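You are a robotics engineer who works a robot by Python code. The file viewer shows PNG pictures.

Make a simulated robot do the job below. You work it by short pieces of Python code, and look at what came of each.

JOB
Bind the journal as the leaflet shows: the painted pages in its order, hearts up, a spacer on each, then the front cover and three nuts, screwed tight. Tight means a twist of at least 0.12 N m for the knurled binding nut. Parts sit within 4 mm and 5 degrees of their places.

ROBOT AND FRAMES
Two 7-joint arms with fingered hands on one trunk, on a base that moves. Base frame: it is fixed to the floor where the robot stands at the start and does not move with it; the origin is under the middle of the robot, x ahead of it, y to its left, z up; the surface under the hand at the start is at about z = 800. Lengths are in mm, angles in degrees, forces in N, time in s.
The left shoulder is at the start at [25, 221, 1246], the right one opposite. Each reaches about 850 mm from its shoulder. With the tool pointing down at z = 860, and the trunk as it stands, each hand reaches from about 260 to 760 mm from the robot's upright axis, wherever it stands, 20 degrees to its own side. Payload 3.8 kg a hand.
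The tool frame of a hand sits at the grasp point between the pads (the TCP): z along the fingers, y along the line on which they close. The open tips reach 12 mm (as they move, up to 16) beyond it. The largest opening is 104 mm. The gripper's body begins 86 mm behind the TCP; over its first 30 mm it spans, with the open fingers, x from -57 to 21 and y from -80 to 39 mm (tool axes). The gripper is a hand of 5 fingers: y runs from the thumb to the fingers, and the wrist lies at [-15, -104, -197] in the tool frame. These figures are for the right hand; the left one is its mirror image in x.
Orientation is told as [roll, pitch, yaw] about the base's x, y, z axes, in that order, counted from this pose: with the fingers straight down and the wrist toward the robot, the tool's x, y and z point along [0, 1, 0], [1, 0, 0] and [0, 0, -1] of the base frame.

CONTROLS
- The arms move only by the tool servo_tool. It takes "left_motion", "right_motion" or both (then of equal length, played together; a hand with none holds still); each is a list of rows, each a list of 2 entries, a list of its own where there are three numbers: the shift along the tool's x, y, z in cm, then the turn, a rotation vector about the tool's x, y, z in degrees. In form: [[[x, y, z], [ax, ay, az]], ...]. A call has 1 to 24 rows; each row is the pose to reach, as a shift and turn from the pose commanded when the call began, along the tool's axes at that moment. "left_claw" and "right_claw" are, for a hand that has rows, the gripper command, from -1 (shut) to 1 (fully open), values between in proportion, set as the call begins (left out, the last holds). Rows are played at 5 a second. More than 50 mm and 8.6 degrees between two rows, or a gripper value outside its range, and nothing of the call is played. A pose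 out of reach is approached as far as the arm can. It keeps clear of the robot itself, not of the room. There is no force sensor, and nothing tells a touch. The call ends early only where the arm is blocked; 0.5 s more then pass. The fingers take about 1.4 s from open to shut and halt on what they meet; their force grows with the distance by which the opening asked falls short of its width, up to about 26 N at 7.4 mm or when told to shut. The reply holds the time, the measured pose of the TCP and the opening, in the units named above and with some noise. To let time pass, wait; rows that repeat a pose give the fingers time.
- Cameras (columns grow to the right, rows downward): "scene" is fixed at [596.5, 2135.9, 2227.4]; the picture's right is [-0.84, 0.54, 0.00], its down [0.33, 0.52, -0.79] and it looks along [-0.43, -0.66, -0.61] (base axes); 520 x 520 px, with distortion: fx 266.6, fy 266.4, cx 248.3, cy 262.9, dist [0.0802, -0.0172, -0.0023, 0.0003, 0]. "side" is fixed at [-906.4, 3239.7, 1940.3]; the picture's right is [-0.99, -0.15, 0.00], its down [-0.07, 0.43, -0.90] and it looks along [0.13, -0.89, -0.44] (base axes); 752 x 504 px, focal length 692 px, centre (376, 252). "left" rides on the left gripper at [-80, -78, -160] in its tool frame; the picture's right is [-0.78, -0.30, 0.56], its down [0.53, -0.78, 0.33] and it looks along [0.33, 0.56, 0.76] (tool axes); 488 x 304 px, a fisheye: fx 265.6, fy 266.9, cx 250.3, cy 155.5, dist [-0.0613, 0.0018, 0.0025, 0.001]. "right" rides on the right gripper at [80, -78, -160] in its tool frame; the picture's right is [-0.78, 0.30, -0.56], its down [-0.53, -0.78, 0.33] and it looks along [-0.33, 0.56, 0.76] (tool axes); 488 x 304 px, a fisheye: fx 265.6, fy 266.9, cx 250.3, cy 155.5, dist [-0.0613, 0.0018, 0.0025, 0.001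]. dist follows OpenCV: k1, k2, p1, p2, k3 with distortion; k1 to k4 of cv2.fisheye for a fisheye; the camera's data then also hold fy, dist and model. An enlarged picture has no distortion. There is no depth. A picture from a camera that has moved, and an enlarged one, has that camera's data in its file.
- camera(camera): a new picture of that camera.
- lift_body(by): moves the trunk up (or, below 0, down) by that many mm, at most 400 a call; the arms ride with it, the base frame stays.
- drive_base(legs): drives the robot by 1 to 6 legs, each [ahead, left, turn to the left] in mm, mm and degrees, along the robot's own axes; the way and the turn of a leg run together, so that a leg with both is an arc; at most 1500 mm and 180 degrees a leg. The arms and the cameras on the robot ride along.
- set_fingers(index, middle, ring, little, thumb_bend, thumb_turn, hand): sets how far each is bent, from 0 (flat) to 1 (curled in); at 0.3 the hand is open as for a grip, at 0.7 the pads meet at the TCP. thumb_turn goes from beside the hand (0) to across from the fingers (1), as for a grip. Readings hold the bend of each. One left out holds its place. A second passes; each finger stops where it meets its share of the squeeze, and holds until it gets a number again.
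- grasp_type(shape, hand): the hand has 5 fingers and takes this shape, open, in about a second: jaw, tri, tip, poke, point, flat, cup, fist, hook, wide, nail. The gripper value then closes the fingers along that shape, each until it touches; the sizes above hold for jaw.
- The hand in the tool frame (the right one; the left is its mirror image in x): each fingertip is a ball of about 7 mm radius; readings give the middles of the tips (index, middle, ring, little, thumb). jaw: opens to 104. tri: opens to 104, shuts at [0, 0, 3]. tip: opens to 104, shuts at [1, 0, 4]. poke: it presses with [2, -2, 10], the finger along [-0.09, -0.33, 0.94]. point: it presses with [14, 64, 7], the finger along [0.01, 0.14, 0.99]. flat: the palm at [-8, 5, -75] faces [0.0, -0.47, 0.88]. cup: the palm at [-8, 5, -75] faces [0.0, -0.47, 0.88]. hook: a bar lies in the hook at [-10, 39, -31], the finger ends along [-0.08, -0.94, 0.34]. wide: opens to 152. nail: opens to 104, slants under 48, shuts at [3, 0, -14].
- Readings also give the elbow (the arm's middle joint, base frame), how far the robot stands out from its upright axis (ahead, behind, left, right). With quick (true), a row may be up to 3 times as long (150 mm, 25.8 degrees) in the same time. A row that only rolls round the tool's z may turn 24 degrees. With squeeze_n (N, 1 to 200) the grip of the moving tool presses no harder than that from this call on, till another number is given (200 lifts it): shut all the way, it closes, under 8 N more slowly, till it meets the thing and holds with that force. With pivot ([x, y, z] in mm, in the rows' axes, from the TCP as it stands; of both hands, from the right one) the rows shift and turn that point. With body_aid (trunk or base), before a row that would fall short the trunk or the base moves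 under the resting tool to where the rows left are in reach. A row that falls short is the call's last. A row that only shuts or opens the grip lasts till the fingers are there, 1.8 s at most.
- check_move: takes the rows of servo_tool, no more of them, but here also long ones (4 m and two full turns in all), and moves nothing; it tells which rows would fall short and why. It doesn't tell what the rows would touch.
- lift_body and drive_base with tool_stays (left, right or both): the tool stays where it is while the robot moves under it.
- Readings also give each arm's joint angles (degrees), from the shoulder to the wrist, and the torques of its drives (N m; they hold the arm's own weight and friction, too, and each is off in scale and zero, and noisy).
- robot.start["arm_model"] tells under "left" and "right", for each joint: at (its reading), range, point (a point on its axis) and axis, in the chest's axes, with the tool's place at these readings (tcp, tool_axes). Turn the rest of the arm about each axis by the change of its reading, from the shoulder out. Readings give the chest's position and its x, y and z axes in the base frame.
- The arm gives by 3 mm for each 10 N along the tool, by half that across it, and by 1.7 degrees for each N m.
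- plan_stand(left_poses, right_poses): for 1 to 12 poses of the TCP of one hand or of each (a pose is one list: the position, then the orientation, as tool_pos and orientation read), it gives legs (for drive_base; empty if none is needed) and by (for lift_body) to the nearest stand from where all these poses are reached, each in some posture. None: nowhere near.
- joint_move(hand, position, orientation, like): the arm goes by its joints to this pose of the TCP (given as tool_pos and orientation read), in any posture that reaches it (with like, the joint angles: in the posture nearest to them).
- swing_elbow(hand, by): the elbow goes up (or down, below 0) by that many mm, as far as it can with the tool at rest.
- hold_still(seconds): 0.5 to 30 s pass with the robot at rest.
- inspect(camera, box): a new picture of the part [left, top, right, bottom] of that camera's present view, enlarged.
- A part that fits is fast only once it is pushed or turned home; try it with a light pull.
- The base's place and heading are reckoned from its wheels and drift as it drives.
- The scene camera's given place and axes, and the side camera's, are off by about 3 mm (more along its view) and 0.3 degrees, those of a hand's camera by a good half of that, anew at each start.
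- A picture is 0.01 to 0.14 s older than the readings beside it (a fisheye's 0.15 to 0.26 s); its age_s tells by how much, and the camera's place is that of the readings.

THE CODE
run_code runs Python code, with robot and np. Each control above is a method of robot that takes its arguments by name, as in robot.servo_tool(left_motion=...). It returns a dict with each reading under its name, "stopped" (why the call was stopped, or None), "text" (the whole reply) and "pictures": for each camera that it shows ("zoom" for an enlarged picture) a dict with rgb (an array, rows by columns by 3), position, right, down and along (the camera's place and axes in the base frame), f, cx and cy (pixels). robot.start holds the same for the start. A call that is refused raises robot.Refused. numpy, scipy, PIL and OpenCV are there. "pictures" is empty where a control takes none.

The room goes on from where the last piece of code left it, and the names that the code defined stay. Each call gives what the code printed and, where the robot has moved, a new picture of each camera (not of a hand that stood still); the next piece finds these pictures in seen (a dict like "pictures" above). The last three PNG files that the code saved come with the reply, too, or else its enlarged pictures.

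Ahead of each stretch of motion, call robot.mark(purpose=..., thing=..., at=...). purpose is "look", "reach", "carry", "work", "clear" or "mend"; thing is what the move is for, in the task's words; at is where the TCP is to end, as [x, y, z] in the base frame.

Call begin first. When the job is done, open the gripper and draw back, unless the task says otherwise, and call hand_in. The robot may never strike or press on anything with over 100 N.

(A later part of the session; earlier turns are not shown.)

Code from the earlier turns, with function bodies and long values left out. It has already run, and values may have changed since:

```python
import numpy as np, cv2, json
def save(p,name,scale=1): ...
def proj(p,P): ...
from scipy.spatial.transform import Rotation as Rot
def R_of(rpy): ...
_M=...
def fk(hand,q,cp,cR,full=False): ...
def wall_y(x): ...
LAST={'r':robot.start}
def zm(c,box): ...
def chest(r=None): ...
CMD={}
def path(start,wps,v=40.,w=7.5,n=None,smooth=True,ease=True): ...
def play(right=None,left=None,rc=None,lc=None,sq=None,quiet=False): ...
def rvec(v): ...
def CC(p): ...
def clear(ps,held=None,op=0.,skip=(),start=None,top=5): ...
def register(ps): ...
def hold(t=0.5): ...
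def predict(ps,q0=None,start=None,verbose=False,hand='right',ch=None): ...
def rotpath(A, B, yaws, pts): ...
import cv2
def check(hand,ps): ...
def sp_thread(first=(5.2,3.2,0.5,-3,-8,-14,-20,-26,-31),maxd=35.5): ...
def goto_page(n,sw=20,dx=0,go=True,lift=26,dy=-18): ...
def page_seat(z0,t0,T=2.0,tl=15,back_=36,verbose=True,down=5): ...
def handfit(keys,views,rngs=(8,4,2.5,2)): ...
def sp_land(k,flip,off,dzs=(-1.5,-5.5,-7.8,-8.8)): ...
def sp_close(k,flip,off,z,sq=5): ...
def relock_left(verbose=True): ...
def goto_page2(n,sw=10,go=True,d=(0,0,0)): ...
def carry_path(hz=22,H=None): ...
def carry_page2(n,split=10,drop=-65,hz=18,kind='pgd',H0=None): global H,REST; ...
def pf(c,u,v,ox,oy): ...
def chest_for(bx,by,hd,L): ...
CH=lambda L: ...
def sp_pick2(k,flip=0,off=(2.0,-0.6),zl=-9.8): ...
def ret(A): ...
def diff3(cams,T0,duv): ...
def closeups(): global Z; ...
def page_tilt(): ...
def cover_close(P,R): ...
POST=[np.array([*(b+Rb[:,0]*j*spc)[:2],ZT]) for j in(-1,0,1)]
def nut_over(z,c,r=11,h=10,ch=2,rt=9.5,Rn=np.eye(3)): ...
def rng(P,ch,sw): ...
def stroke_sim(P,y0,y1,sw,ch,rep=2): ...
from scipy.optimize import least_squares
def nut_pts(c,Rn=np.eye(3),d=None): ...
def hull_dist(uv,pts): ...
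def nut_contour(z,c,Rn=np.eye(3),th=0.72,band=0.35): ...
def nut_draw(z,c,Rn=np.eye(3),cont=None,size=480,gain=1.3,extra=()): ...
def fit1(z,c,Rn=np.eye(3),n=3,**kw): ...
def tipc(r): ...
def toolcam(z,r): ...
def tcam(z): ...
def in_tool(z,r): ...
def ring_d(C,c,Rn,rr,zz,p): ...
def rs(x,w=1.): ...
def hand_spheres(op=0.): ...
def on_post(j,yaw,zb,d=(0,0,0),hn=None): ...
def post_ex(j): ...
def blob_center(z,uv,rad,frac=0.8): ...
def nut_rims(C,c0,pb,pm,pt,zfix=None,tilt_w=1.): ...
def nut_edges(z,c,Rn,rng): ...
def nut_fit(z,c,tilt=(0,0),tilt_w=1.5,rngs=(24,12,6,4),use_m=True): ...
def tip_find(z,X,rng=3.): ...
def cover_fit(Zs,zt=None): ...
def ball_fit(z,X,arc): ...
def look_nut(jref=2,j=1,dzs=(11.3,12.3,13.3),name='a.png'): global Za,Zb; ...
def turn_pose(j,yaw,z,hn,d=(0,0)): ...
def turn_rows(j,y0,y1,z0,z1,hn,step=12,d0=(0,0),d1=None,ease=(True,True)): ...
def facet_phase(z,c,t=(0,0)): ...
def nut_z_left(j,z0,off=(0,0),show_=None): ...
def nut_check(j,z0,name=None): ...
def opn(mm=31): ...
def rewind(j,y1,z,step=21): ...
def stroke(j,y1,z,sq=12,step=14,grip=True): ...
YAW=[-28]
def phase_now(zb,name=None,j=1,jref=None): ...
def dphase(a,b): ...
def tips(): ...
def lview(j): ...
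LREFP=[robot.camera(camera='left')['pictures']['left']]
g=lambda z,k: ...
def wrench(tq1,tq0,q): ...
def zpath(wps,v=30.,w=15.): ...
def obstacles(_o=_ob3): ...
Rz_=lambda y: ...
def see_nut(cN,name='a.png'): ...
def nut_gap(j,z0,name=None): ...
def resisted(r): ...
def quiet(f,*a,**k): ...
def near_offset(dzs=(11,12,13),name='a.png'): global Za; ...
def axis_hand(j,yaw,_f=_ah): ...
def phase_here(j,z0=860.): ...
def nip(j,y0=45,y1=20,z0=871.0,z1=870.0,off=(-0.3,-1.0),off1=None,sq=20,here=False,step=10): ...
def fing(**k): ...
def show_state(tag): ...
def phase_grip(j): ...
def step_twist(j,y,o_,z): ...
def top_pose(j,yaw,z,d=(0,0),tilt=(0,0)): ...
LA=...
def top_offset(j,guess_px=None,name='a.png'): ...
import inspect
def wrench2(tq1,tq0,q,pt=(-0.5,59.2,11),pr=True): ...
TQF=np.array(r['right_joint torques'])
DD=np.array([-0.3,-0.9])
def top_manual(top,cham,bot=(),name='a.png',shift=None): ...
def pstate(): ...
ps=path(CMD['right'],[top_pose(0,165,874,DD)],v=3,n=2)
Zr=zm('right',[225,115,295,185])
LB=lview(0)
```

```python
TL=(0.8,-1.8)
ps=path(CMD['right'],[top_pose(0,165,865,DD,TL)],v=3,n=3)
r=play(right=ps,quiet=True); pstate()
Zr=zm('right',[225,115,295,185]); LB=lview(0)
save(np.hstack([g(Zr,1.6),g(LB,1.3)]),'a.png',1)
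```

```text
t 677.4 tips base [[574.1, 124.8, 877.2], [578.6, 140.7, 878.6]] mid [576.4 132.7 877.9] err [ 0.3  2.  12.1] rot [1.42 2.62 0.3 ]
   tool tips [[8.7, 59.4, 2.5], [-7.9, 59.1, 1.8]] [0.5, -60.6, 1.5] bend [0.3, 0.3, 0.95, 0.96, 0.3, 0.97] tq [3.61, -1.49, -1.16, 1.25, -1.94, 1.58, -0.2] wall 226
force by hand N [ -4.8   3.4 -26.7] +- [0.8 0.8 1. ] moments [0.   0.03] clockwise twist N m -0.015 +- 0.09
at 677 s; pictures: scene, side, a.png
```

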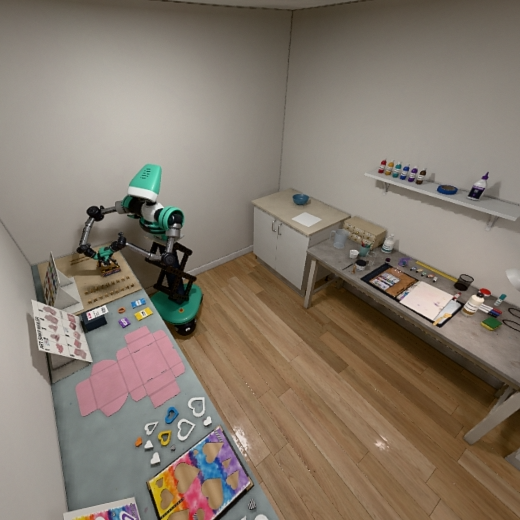

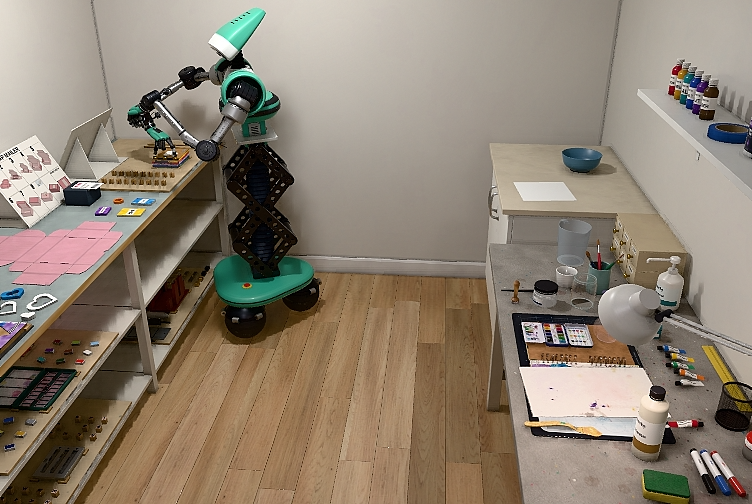

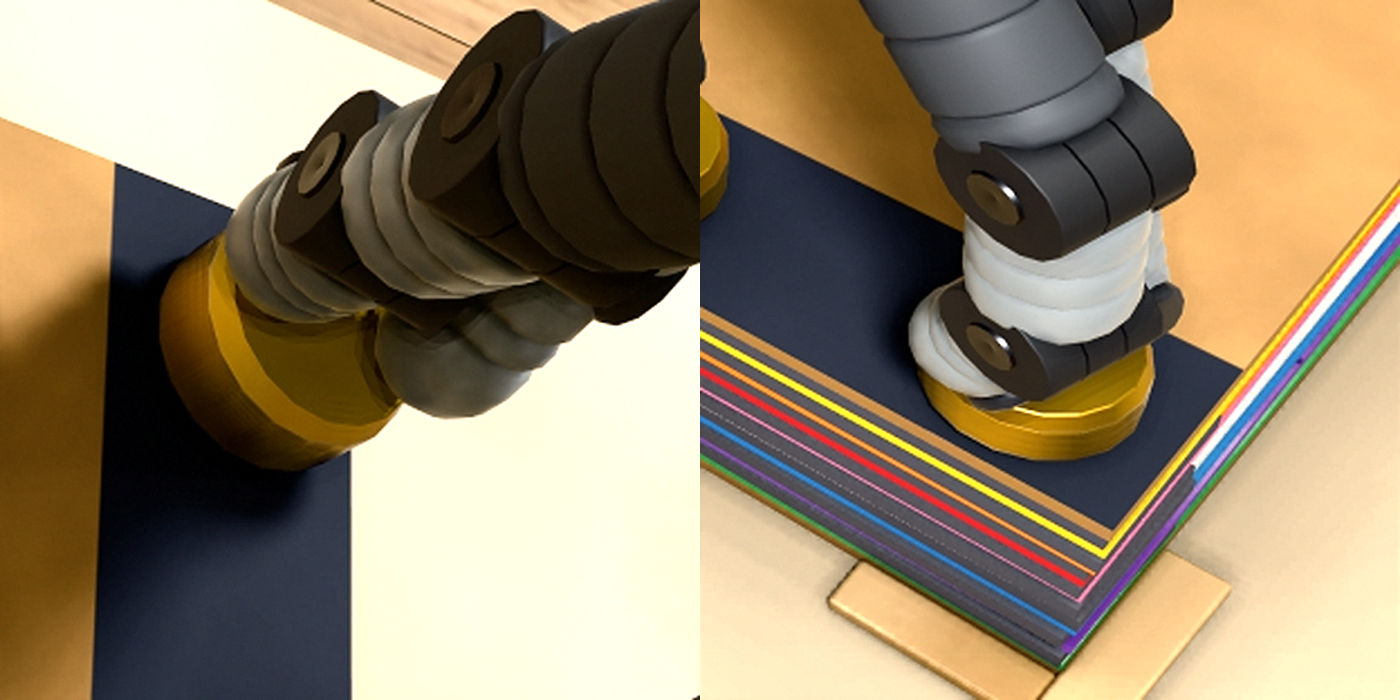

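```python
def twist(j,yaw1,z,d,tilt,w=4.5):
    y0=YAW[0]; n=int(np.ceil(abs(yaw1-y0)/w)); P0,R0_=CMD['right']; P1,R1=top_pose(j,y0,z,d,tilt); dP=P0-P1
    ps=[]
    for i in range(1,n+1):
        P,R=top_pose(j,y0+(yaw1-y0)*i/n,z,d,tilt); ps.append((P+dP*(1-i/n),R))
    return ps
DD=np.array([0.2,-1.4])
ZR0=Zr; LB0=LB
ps=twist(0,151,865,DD,TL); predict(ps)
r=play(right=ps,quiet=True); YAW[0]=151; pstate()
Zr=zm('right',[225,115,295,185]); LB=lview(0)
save(np.vstack([np.hstack([g(ZR0,1.6),g(LB0,1.3)]),np.hstack([g(Zr,1.6),g(LB,1.3)])]),'a.png',1)
```

```text
predict: margin 40 (joint 6, row 1) wall 189 elbow z min 1206 max step 5 end [  83   59 -105   94  122  -69 -103] [ 559 -192 1209]
t 678.7 tips base [[571.1, 125.6, 877.6], [578.8, 140.0, 876.9]] mid [574.9 132.8 877.3] err [-1.   2.1 12.5] rot [2.1  2.15 0.2 ]
   tool tips [[8.7, 59.4, 2.5], [-7.6, 59.5, 3.9]] [0.5, -60.6, 1.5] bend [0.3, 0.3, 0.95, 0.96, 0.3, 0.97] tq [2.96, -0.91, -1.49, 1.37, -2.31, 1.75, -0.18] wall 187
force by hand N [ -3.8   6.3 -29.7] +- [0.8 0.9 1.1] moments [0.03 0.01] clockwise twist N m 0.05 +- 0.09
at 679 s; pictures: scene, right, side, a.png
```

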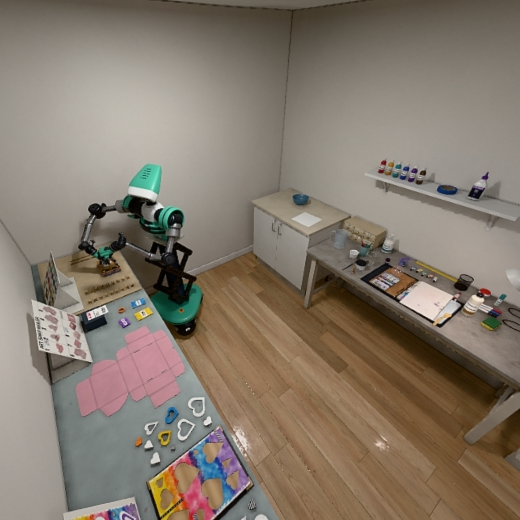

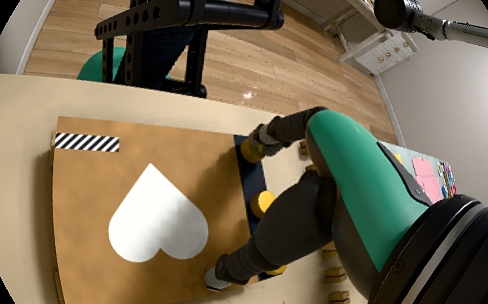

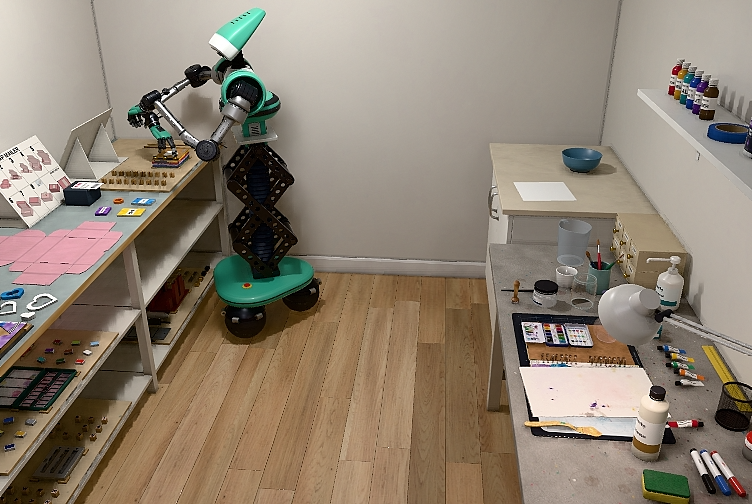

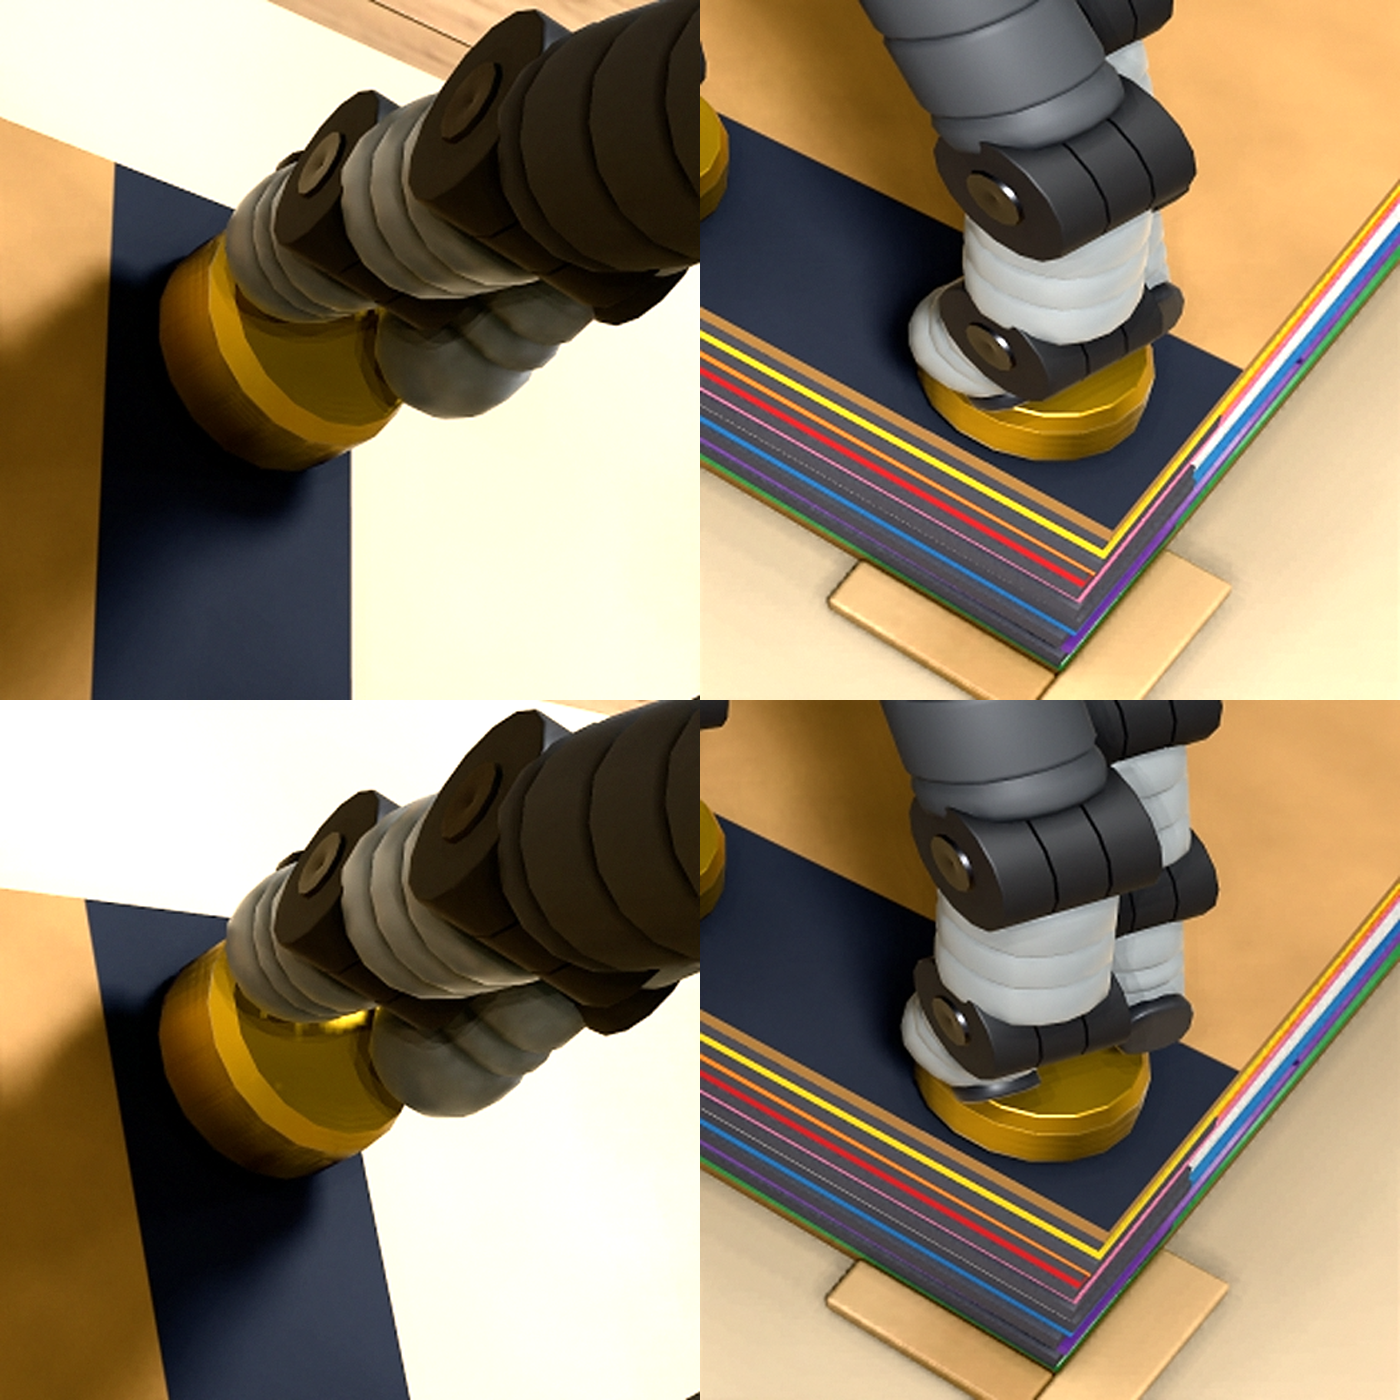

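```python
ps=path(CMD['right'],[top_pose(0,151,880,DD,TL),top_pose(0,155,898,DD,(0,0))],v=8,n=5)
predict(ps)
robot.mark(purpose='mend',thing='near binding nut',at=[float(x) for x in ps[-1][0]])
r=play(right=ps); YAW[0]=155
r=robot.grasp_type(shape='point',hand='right'); LAST['r']=r
print(r['text'])
LC=lview(0); Zw=zm('right',[160,70,380,290])
save(np.hstack([g(Zw,1.3),g(LC,1.3),g(LA,1.3)]),'a.png',1)
```

```text
predict: margin 38 (joint 6, row 5) wall 182 elbow z min 1208 max step 4 end [  85   57 -102   94  123  -77 -103] [ 563 -188 1215]
t=680.1 stopped=None
 right: pos [630.2, 107.4, 898.4] rpy [-0.1, 0.0, 155.0] open 102.8 q [84.9, 57.0, -103.9, 93.1, 122.7, -75.0, -104.1] el [568.0, -185.8, 1211.8] wall 195
   err [-0.18  1.29  0.4 ] rot [ 0.09 -0.04 -0.  ] tq [13.16, 0.22, 6.15, 1.68, 0.79, -0.29, 0.02]
 chest [174.4, 129.6, 1246.9]
time: 681.7
left_tool_pos: [620.4, 320.0, 1082.8]
left_orientation: [-15.0, -14.8, -19.9]
left_opening: 11.6
left_shape: jaw
left_bend: [0.65, 0.66, 0.65, 0.65, 0.65, 1.0]
left_fingertips: [[-6.0, 13.3, 4.7], [11.0, 12.4, 3.4], [26.9, 14.3, -0.7], [43.2, 17.0, -12.3], [0.5, -13.5, 3.2]]
left_joint angles: [36.5, 13.1, -23.0, 112.0, 51.0, -83.7, 2.8]
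left_joint torques: [12.88, -1.34, 3.57, 4.74, 0.33, 0.88, 0.02]
left_elbow: [257.6, 473.8, 1018.2]
right_tool_pos: [630.3, 107.2, 898.1]
right_orientation: [-0.1, 0.0, 154.9]
right_opening: 0.0
right_shape: point
right_bend: [0.27, 0.96, 0.96, 0.96, 1.0, 0.61]
right_fingertips: [[14.0, 65.2, -1.1], [-9.0, -8.2, -52.0], [-25.0, -10.7, -56.0], [-37.9, -10.8, -61.8], [17.8, 34.8, -27.4]]
right_joint angles: [84.8, 57.0, -103.9, 93.0, 122.6, -75.0, -104.1]
right_joint torques: [13.36, 1.18, 6.05, 1.5, 0.79, -0.21, -0.01]
right_elbow: [568.0, -185.8, 1211.8]
trunk travel left (down, up): [-318.0, 138.0]
robot x, y, heading: [188.6, 135.8, 25.4]
stands out: [537.0, 393.0, 339.0, 522.0]
chest position: [174.4, 129.5, 1246.9]
chest axes: [[0.9031, 0.4263, -0.0522], [-0.4269, 0.9043, 0.0001], [0.0472, 0.0222, 0.9986]]
at 682 s; pictures: scene, right, side
```

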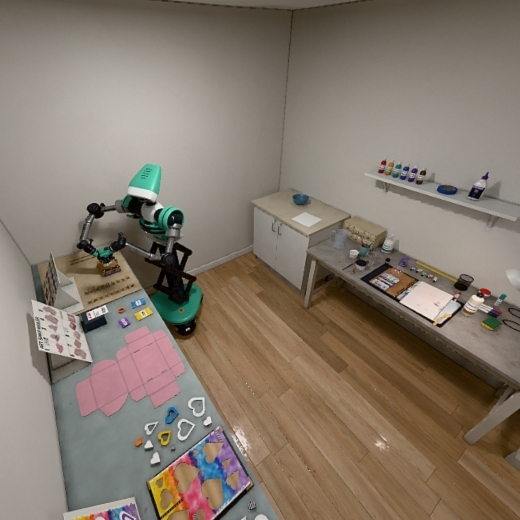

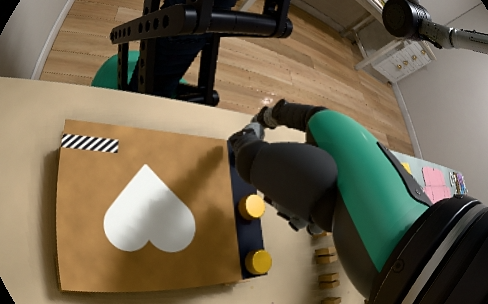

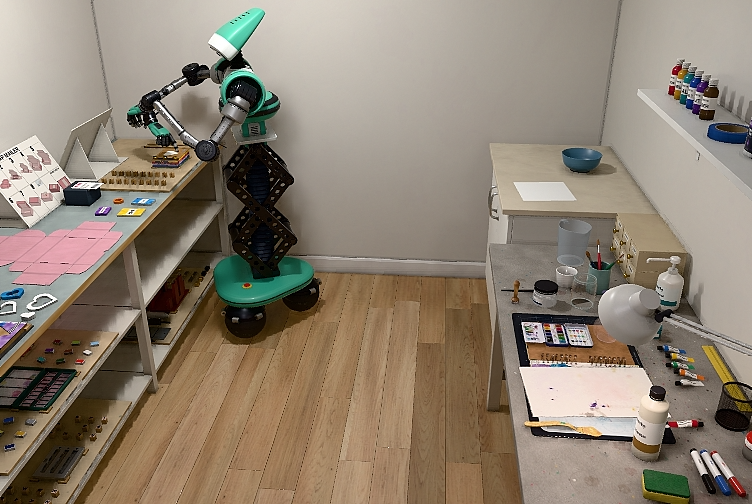

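```python
LC=lview(0); Zw=zm('right',[160,70,380,290]); LW=zm('left',[345,100,495,250])
save(np.vstack([np.hstack([g(Zw,1.3),g(LW,1.2)]),np.hstack([g(LA,1.3),g(LC,1.3)])]),'b.png',1)
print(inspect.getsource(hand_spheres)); print(obstacles().keys()); print([axis_hand(j,y).round(1) for j in range(3) for y in (165,150)])
```

```text
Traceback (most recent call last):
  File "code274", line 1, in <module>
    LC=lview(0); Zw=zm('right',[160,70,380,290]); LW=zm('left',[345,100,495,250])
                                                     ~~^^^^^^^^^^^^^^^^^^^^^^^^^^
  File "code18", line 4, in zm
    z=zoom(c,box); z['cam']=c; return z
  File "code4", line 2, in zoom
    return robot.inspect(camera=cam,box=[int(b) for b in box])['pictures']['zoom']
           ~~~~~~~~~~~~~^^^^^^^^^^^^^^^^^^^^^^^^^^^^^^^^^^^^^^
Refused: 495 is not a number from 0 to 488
at 682 s; pictures: 1382_zoom.png, 1383_zoom.png
```

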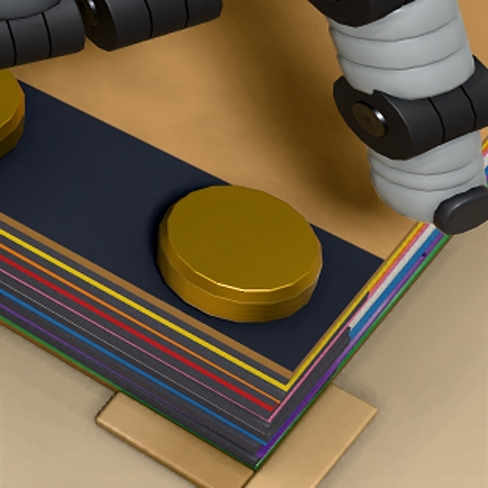

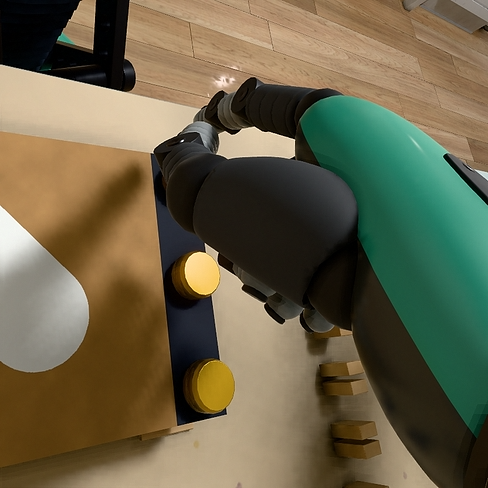

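```python
LW=zm('left',[385,120,475,210]); register([LW]); r=LAST['r']; Pm=np.array(r['right_tool_pos']); Rm=R_of(r['right_orientation'])
im=cv2.resize(LW['rgb'],(1000,1000),interpolation=cv2.INTER_CUBIC); im=np.clip(im*1.5,0,255).astype(np.uint8); C=CC(LW)
def mk(X,col,rad=None):
    X=np.array(X,float); u,v=np.asarray(proj(C,X))[0]*1000/488
    cv2.circle(im,(int(u),int(v)),3,col,-1)
    if rad: cv2.circle(im,(int(u),int(v)),int(rad*LW['f']/np.linalg.norm(X-C['position'])*1000/488),col,1)
for T in r['right_fingertips']: mk(Pm+Rm@T,(255,0,0),7)
for x in(-9,-26,-42): mk(Pm+Rm@[x,14,-22],(0,255,255),10)
for j in range(3): mk([*POST[j][:2],870],(255,0,255))
save(im,'b.png',1)
BT=np.array([14,65.2,-1.1])
NUT=[np.array([576.6,132.1]),None,None]
for j in(1,2): NUT[j]=NUT[0]+POST[j][:2]-POST[0][:2]
def pt_pose(j,yaw,h,tilt=-11.,ty=0.):
    """index ball centre at nut top centre + h (x_h, y_h, height of the ball's bottom over the nut's top)"""
    Rh=R_of([0,0,yaw]); R=Rh@rvec([tilt,ty,0]); X=np.array([*NUT[j],877.])+Rh@[h[0],h[1],-h[2]]
    return X-R@BT,R
for yaw in(170,180,190,200):
    ps=path(CMD['right'],[pt_pose(0,yaw,(8,-2,8))]+[pt_pose(0,yaw,(8,6,-20))]+[pt_pose(1,yaw,(8,-2,8))]+[pt_pose(2,yaw,(8,-2,8))]+[pt_pose(2,yaw,(8,6,-20))]); print(yaw); predict(ps); clear(ps,top=6)
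```

```text
170
predict: margin -4765 (joint 1, row 9) wall 180 elbow z min 1001 max step 4915 end [-4831  -570 -3528 -1172 -1394   319 -1449] [ 455 -118 1001]
clear: hand-stack -28@4.0, hand-easel -24@9.0, hand-spine -18@3.8, hand-nut1 -13@4.2, hand-nut2 -12@5.8, hand-post1 -8@5.8
180
predict: margin -2 (joint 4, row 9) wall 144 elbow z min 1149 max step 125 end [  81   70  -89  125  128  -86 -103] [ 530 -240 1219]
clear: hand-stack -21@5.0, hand-spine -19@5.8, hand-nut2 -12@5.8, hand-nut1 -10@5.2, hand-post1 -9@6.5, hand-post0 -6@5.5
190
predict: margin -301 (joint 5, row 11) wall 213 elbow z min 1144 max step 380 end [  74   12  -88   19  465 -114  204] [ 567   38 1149]
clear: hand-stack -17@7.0, hand-spine -17@7.0, hand-nut1 -12@5.5, hand-nut2 -9@7.8, hand-post0 -7@6.0, hand-post1 -5@8.0
200
predict: margin -1032 (joint 4, row 12) wall 153 elbow z min 1109 max step 725 end [ 232  496  127 1176 -100  495  414] [ 548 -146 1109]
clear: hand-nut1 -8@8.0, hand-stack -8@8.0, hand-spine -8@8.0, hand-nut2 -4@9.0, hand-post0 -1@8.0, hand-post1 4@9.0
at 682 s; pictures: b.png
```

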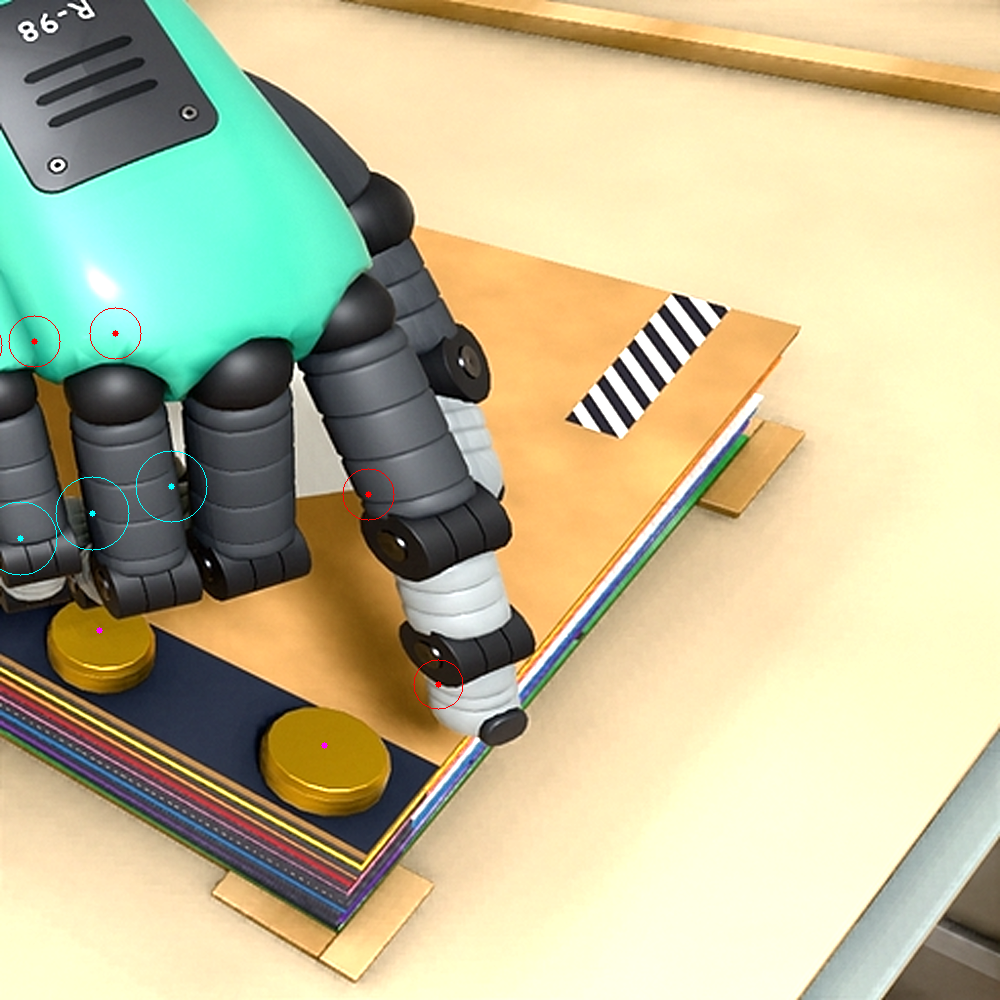

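```python
o=robot.camera(camera='left'); print([k for k in o.keys()]); print(o['text'][:600])
def ov(z,pts,size=700,gain=1.3):
    im=g(z,gain); C=CC(z)
    for X,col,rad in pts:
        X=np.array(X,float); d=X-C['position']; d/=np.linalg.norm(d); e1=np.cross(d,[0,0,1]); e1/=np.linalg.norm(e1); e2=np.cross(d,e1)
        a=np.radians(np.arange(0,360,10)); Q=np.vstack([X,X+rad*(np.cos(a)[:,None]*e1+np.sin(a)[:,None]*e2)])
        for u,v in np.asarray(proj(C,Q))*size/z['rgb'].shape[1]: cv2.circle(im,(int(u),int(v)),1,col,-1)
    return im
LC=lview(0); register([LC]); register([LB])
a=ov(LB,[([571.1,125.6,877.6],(255,0,0),7),([578.8,140,876.9],(255,0,0),7),([576.6,132.1,870],(255,0,255),.5)])
b=ov(LC,[(Pm+Rm@r['right_fingertips'][0],(255,0,0),7),([576.6,132.1,870],(255,0,255),.5)])
save(np.hstack([a,b]),'b.png',1); print(LC['position'],LC['rgb'].shape,LC['f'],LC['cx'],LC['cy'])
```

```text
['stopped', 'text', 'taken', 'pictures']
taken
[ 496.7  327.7 1230.3] (488, 488, 3) 1820.4 -1203.8 -176.6
at 682 s; pictures: b.png
```

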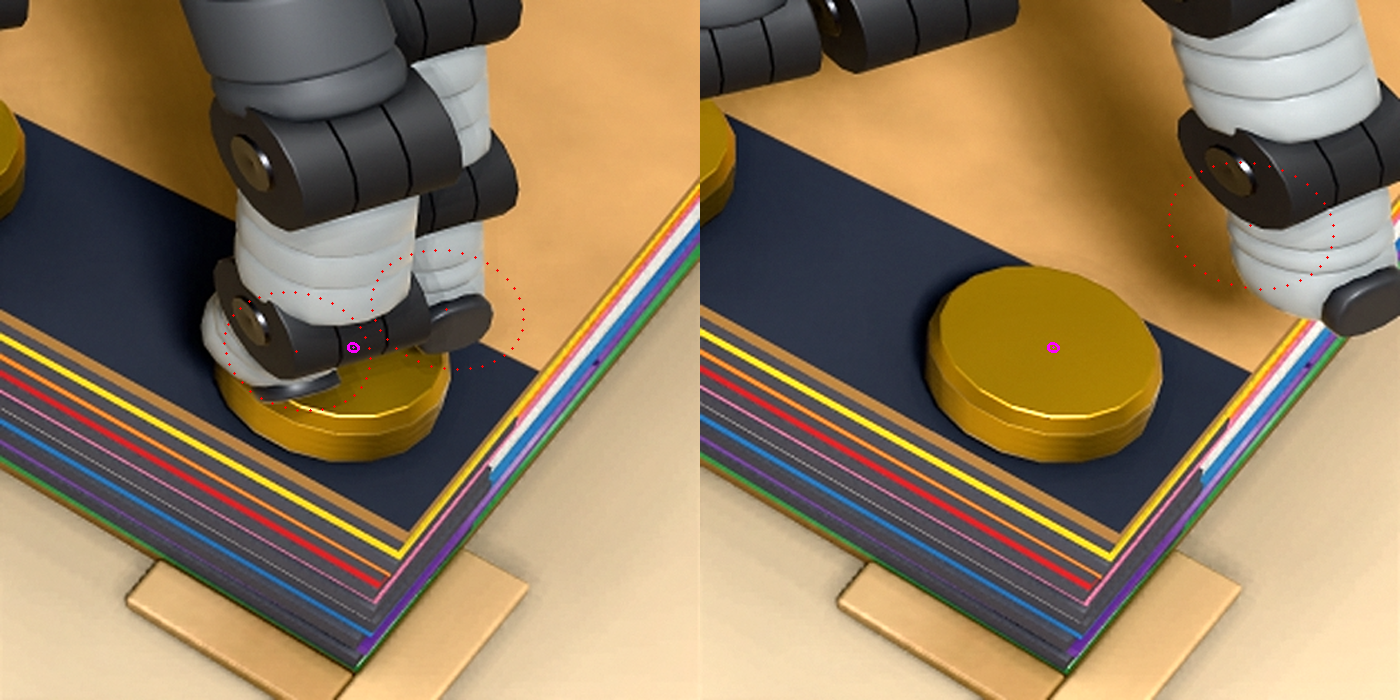

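```python
r=hold(0.5); print(r['right_fingertips'],r['right_bend'],r['right_tool_pos'],r['right_orientation'],r['right_joint torques'])
Pm=np.array(r['right_tool_pos']); Rm=R_of(r['right_orientation'])
LC=lview(0); register([LC]); Zr=zm('right',[225,85,295,155]); register([Zr]); Pcam=Zr['position']-Rm@[80,-78,-160]
b=ov(LC,[(Pm+Rm@r['right_fingertips'][0],(255,0,0),7),([576.6,132.1,870],(255,0,255),.5)])
a=ov(Zr,[(Pcam+Rm@r['right_fingertips'][0],(255,0,0),7),(Pcam+Rm@r['right_fingertips'][4],(0,255,0),7)])
save(np.hstack([a,b]),'b.png',1)
```

```text
[[14.4, 62.5, 0.2], [-8.5, -7.3, -57.6], [-25.9, -9.7, -62.5], [-37.1, -10.4, -66.2], [18.5, 30.8, -26.8]] [0.29, 1.0, 1.0, 1.0, 0.98, 0.87] [630.3, 107.2, 898.1] [-0.1, 0.0, 154.9] [13.69, 0.44, 5.72, 1.66, 0.78, -0.24, -0.04]
at 682 s; pictures: scene, right, side, b.png
```

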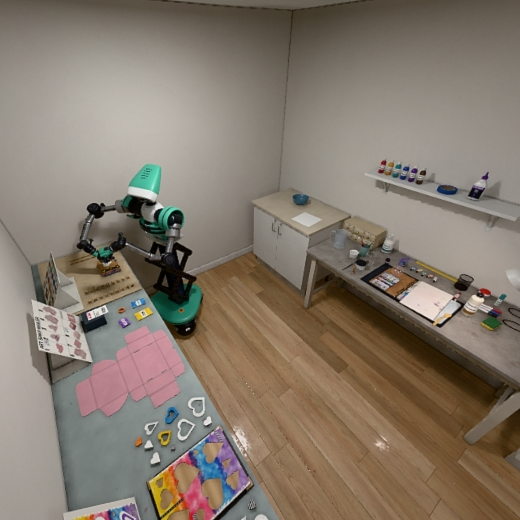

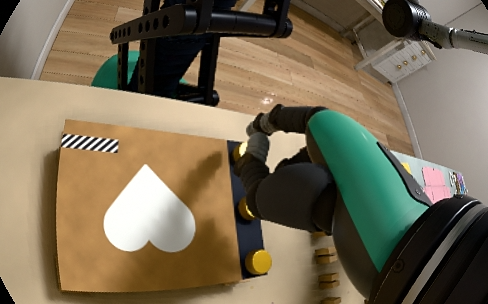

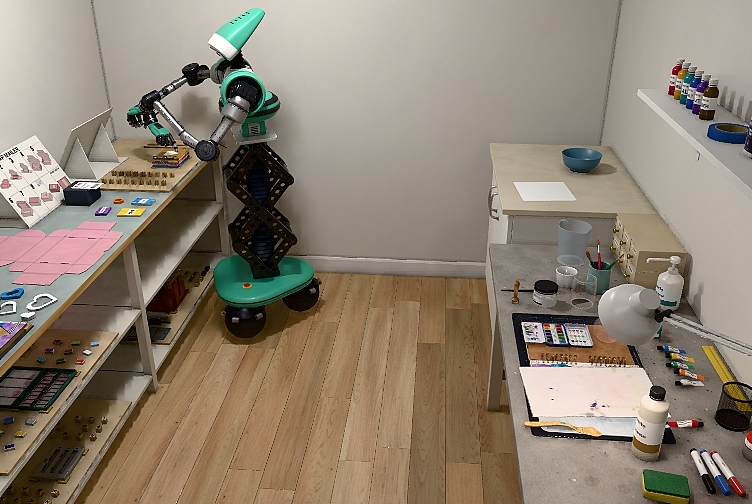

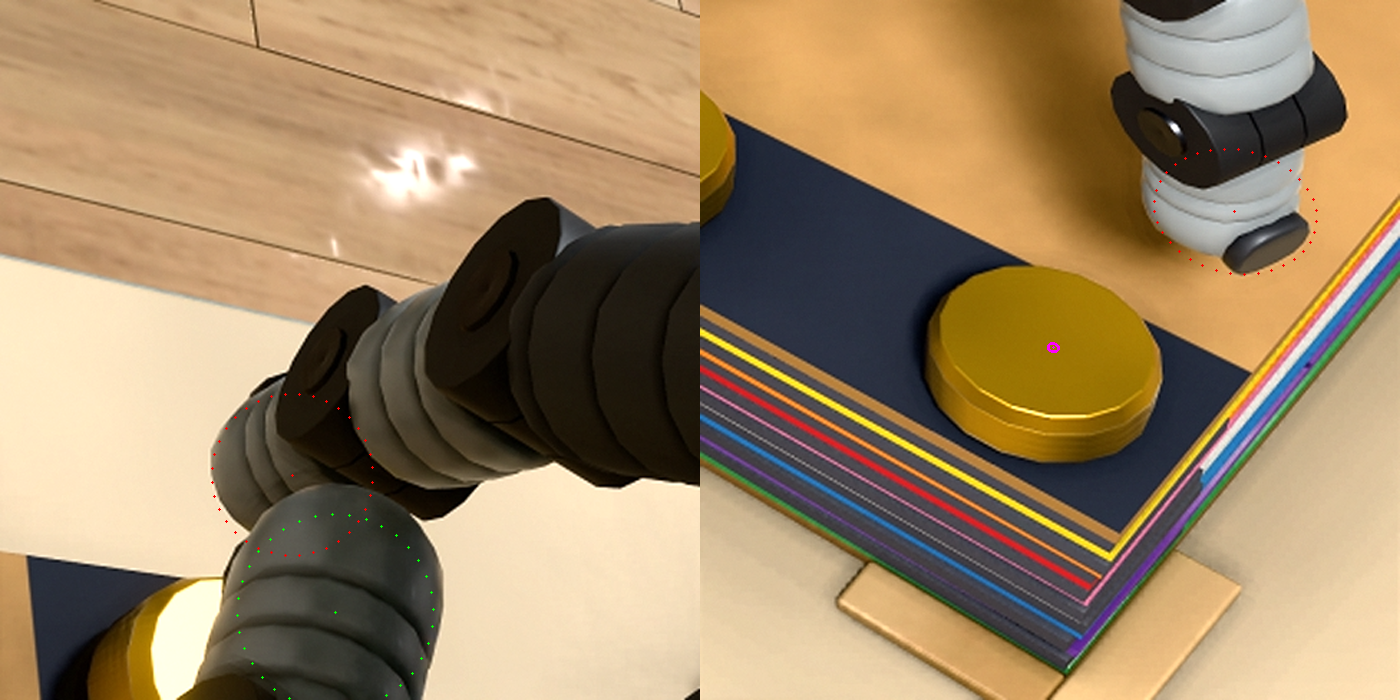

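```python
BT=np.array([14.4,62.5,0.2])
LW=zm('left',[385,120,475,210]); register([LW])
pts=[(Pm+Rm@T,(255,0,0),7) for T in r['right_fingertips']]+[(Pm+Rm@[x,y,z],(0,255,255),10) for x,y,z in((-9,20,-24),(-26,18,-28),(-42,14,-40))]
save(ov(LW,pts,700,1.5),'b.png',1.4)
import io,contextlib
def qpred(ps,**k):
    with contextlib.redirect_stdout(io.StringIO()): return predict(ps,**k)
for j in range(3):
    for tilt in(-6,-11):
        s=''
        for yaw in(110,120,130,140,150,160,170,180,190,200):
            ps=path(CMD['right'],[pt_pose(j,yaw,(8,-2,8),tilt),pt_pose(j,yaw,(8,6,-20),tilt)],v=15,w=4); o=qpred(ps)
            s+=f" {yaw}:{max(o['m'],-99):.0f}/{o['w']:.0f}"
        print(j,tilt,s)
print(_M['right'][3])
```

```text
0 -6  110:33/110 120:36/128 130:35/150 140:35/174 150:35/198 160:34/205 170:28/205 180:24/205 190:19/205 200:16/205
0 -11  110:28/110 120:28/129 130:28/152 140:29/179 150:30/198 160:31/203 170:25/206 180:19/205 190:15/205 200:11/205
1 -6  110:33/130 120:31/151 130:31/176 140:32/198 150:33/202 160:27/206 170:22/210 180:17/209 190:13/208 200:10/208
1 -11  110:24/130 120:24/153 130:25/180 140:27/199 150:29/203 160:23/207 170:17/211 180:11/209 190:7/208 200:4/208
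2 -6  110:29/156 120:28/181 130:28/199 140:30/202 150:26/204 160:19/206 170:11/209 180:-30/210 190:-99/70 200:-99/210
2 -11  110:21/156 120:22/184 130:23/199 140:25/202 150:21/204 160:3/207 170:-42/209 180:-99/204 190:-99/73 200:-99/80
[[ -66.  170.]
 [ -23.  147.]
 [-147.  147.]
 [   2.  144.]
 [-164.  164.]
 [-115.  115.]
 [-172.  172.]]
at 682 s; pictures: b.png
```

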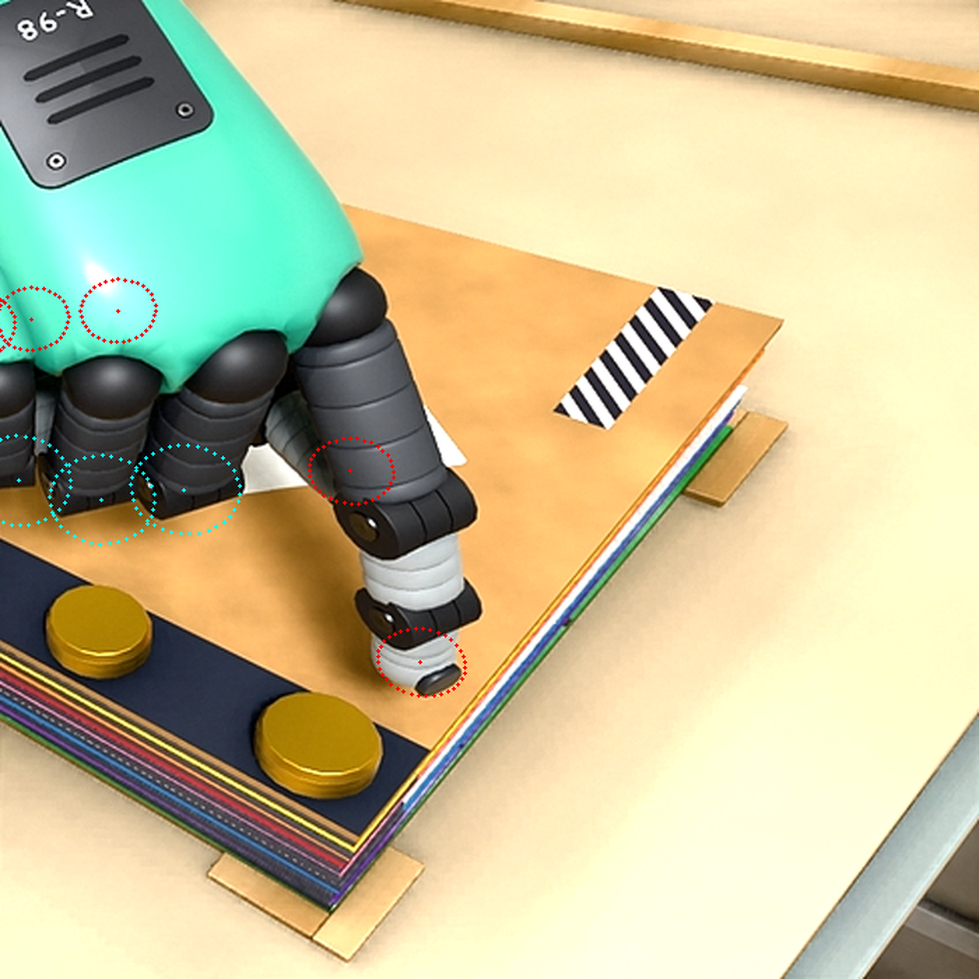

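```python
TX=-8.
ps=path(CMD['right'],[pt_pose(0,150,(8.3,-2,8),TX),pt_pose(0,150,(8.3,-2,2.5),TX)],v=8,w=4); predict(ps)
robot.mark(purpose='reach',thing='near binding nut',at=[float(x) for x in ps[-1][0]])
r=play(right=ps); YAW[0]=150
def tip_base():
    r=LAST['r']; return np.array(r['right_tool_pos'])+R_of(r['right_orientation'])@r['right_fingertips'][0]
def lv2(j,w=7):
    X=np.array([[*POST[j][:2],872.]]); u,v=np.round(np.asarray(proj(LREFP[0],X))[0]).astype(int); z=zm('left',[int(u-w),int(v-w),int(u+w),int(v+w)]); register([z]); return z
def pview(j,name='b.png',ref=None):
    r=LAST['r']; Pm=np.array(r['right_tool_pos']); Rm=R_of(r['right_orientation'])
    L=lv2(j); Zr=zm('right',[225,105,295,175]); register([Zr]); Pcam=Zr['position']-Rm@[80,-78,-160]; T=tip_base()
    a=ov(Zr,[(Pcam+Rm@r['right_fingertips'][0],(255,0,0),7)],gain=1.5); b=ov(L,[(T,(255,0,0),7),([*NUT[j],870],(255,0,255),.3)])
    save(np.hstack([a,b]),name,1); return L,Zr
print('tip',tip_base().round(1),'in hand axes from nut',(R_of([0,0,150]).T@(tip_base()-[*NUT[0],877])).round(1),r['right_fingertips'][0])
TQF=np.array(r['right_joint torques']); L0,Z0=pview(0)
```

```text
predict: margin 33 (joint 5, row 4) wall 198 elbow z min 1192 max step 3 end [  79   55 -103   84  131  -75 -111] [ 566 -176 1192]
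t=683.5 stopped=None
 right: pos [634.6, 105.3, 870.7] rpy [-0.1, -7.9, 150.0] open 96.0 q [78.4, 55.2, -101.9, 83.9, 130.3, -75.4, -110.4] el [562.3, -176.5, 1192.9] wall 205
   err [-0.41 -0.12 -0.3 ] rot [ 0.04 -0.14 -0.01] tq [13.18, 0.95, 5.96, 1.89, 0.97, -0.45, -0.12]
 chest [174.4, 129.5, 1246.9]
tip [573.8 123.8 879.1] in hand axes from nut [ 8.6 -1.7 -2.1] [14.4, 62.5, 0.2]
at 684 s; pictures: scene, right, side, b.png
```

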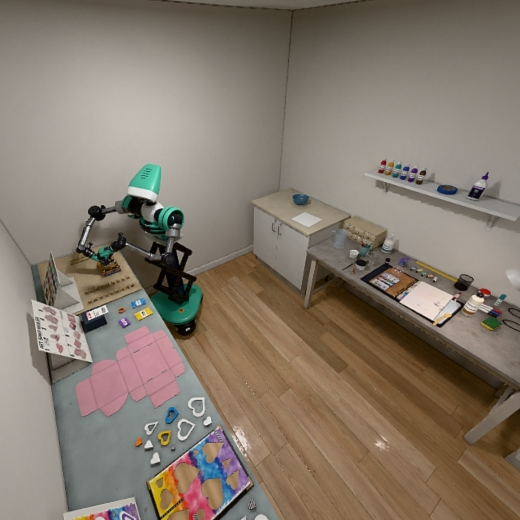

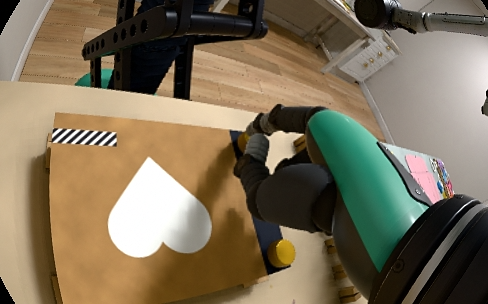

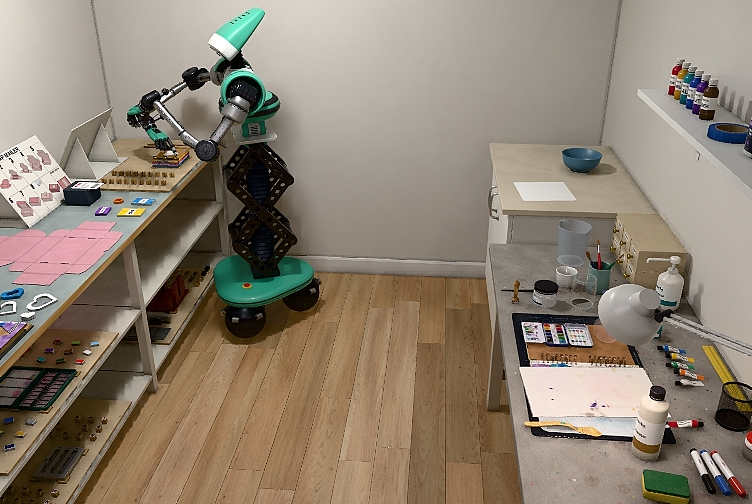

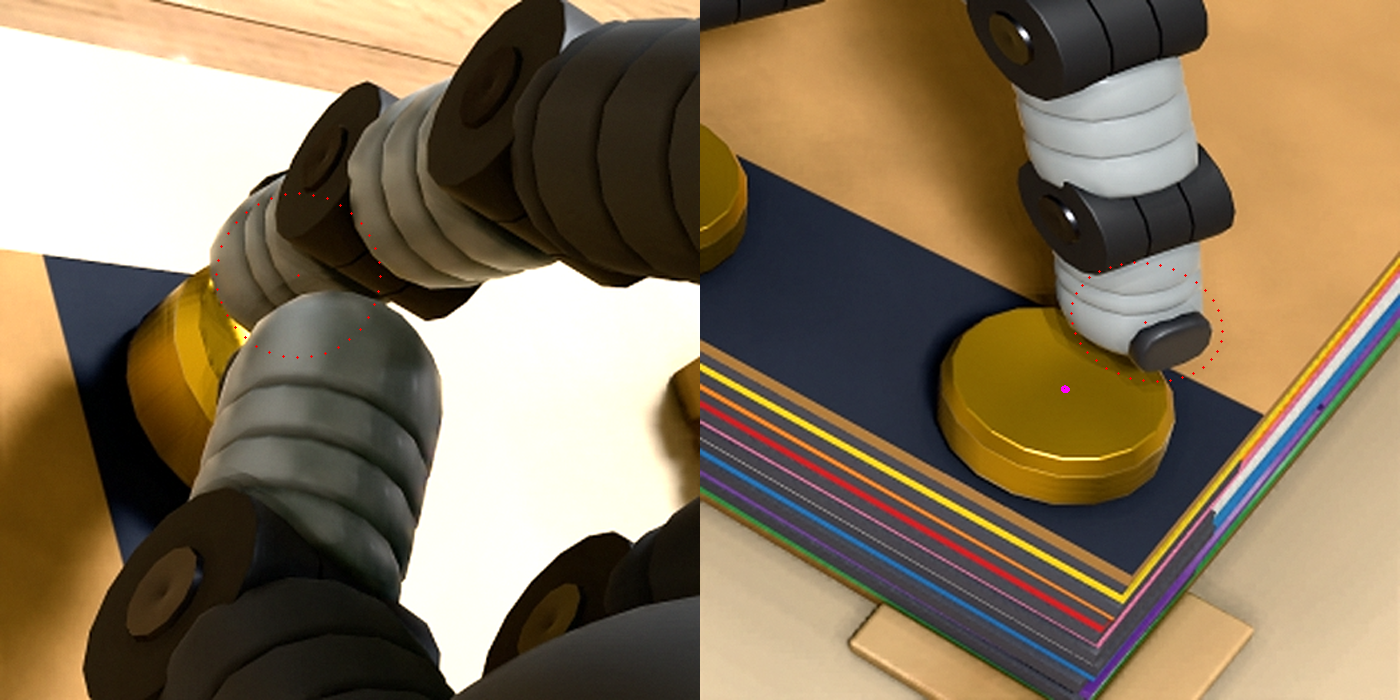

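```python
def push_state(j,tq=None):
    r=LAST['r']; Rh=R_of([0,0,YAW[0]]); Rm=R_of(r['right_orientation']); T=tip_base(); h=Rh.T@(T-[*NUT[j],877])
    P_,R_,pts_,ax_=fk('right',np.array(r['right_joint angles'],float),*chest(),True); p=P_+R_@r['right_fingertips'][0]-[0,0,7]
    J=np.cross(ax_,p-pts_)/1000; sg=np.array([.7,.7,.5,.5,.2,.2,.08]); d=np.array(tq if tq is not None else r['right_joint torques'])-TQF
    F=np.linalg.lstsq(J/sg[:,None],d/sg,rcond=None)[0]; Fh=Rh.T@F
    print('t',r['time'],'tip (side, along, down)',h.round(1),'tool tip',r['right_fingertips'][0],'tilt',Rot.from_matrix(Rh.T@Rm).as_rotvec(degrees=True).round(1),'force (side, along, down)',Fh.round(1),'twist',round((h[0]*Fh[1]-h[1]*Fh[0])/1000,3),'resid',(d-J@F).round(2))
    return h,Fh
def push(j,h,v=3.,n=None):
    ps=path(CMD['right'],[pt_pose(j,YAW[0],h,TX)],v=v,n=n); r=play(right=ps,quiet=True); return push_state(j)
robot.mark(purpose='work',thing='near binding nut',at=[float(x) for x in pt_pose(0,150,(8.2,8,-20),TX)[0]])
ps=path(CMD['right'],[pt_pose(0,150,(8.1,-2,-1),TX),pt_pose(0,150,(8.2,1,-10),TX)],v=3.5); r=play(right=ps,quiet=True); push_state(0)
L1,Z1=pview(0)
```

```text
t 684.8 tip (side, along, down) [ 7.8 -0.3  1. ] tool tip [14.1, 63.4, -1.2] tilt [-8.9 -0.1  0. ] force (side, along, down) [ 0.2  5.1 11.5] twist 0.04 resid [-0.29  0.11  0.03 -0.18  0.02  0.    0.05]
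at 685 s; pictures: scene, right, side, b.png
```

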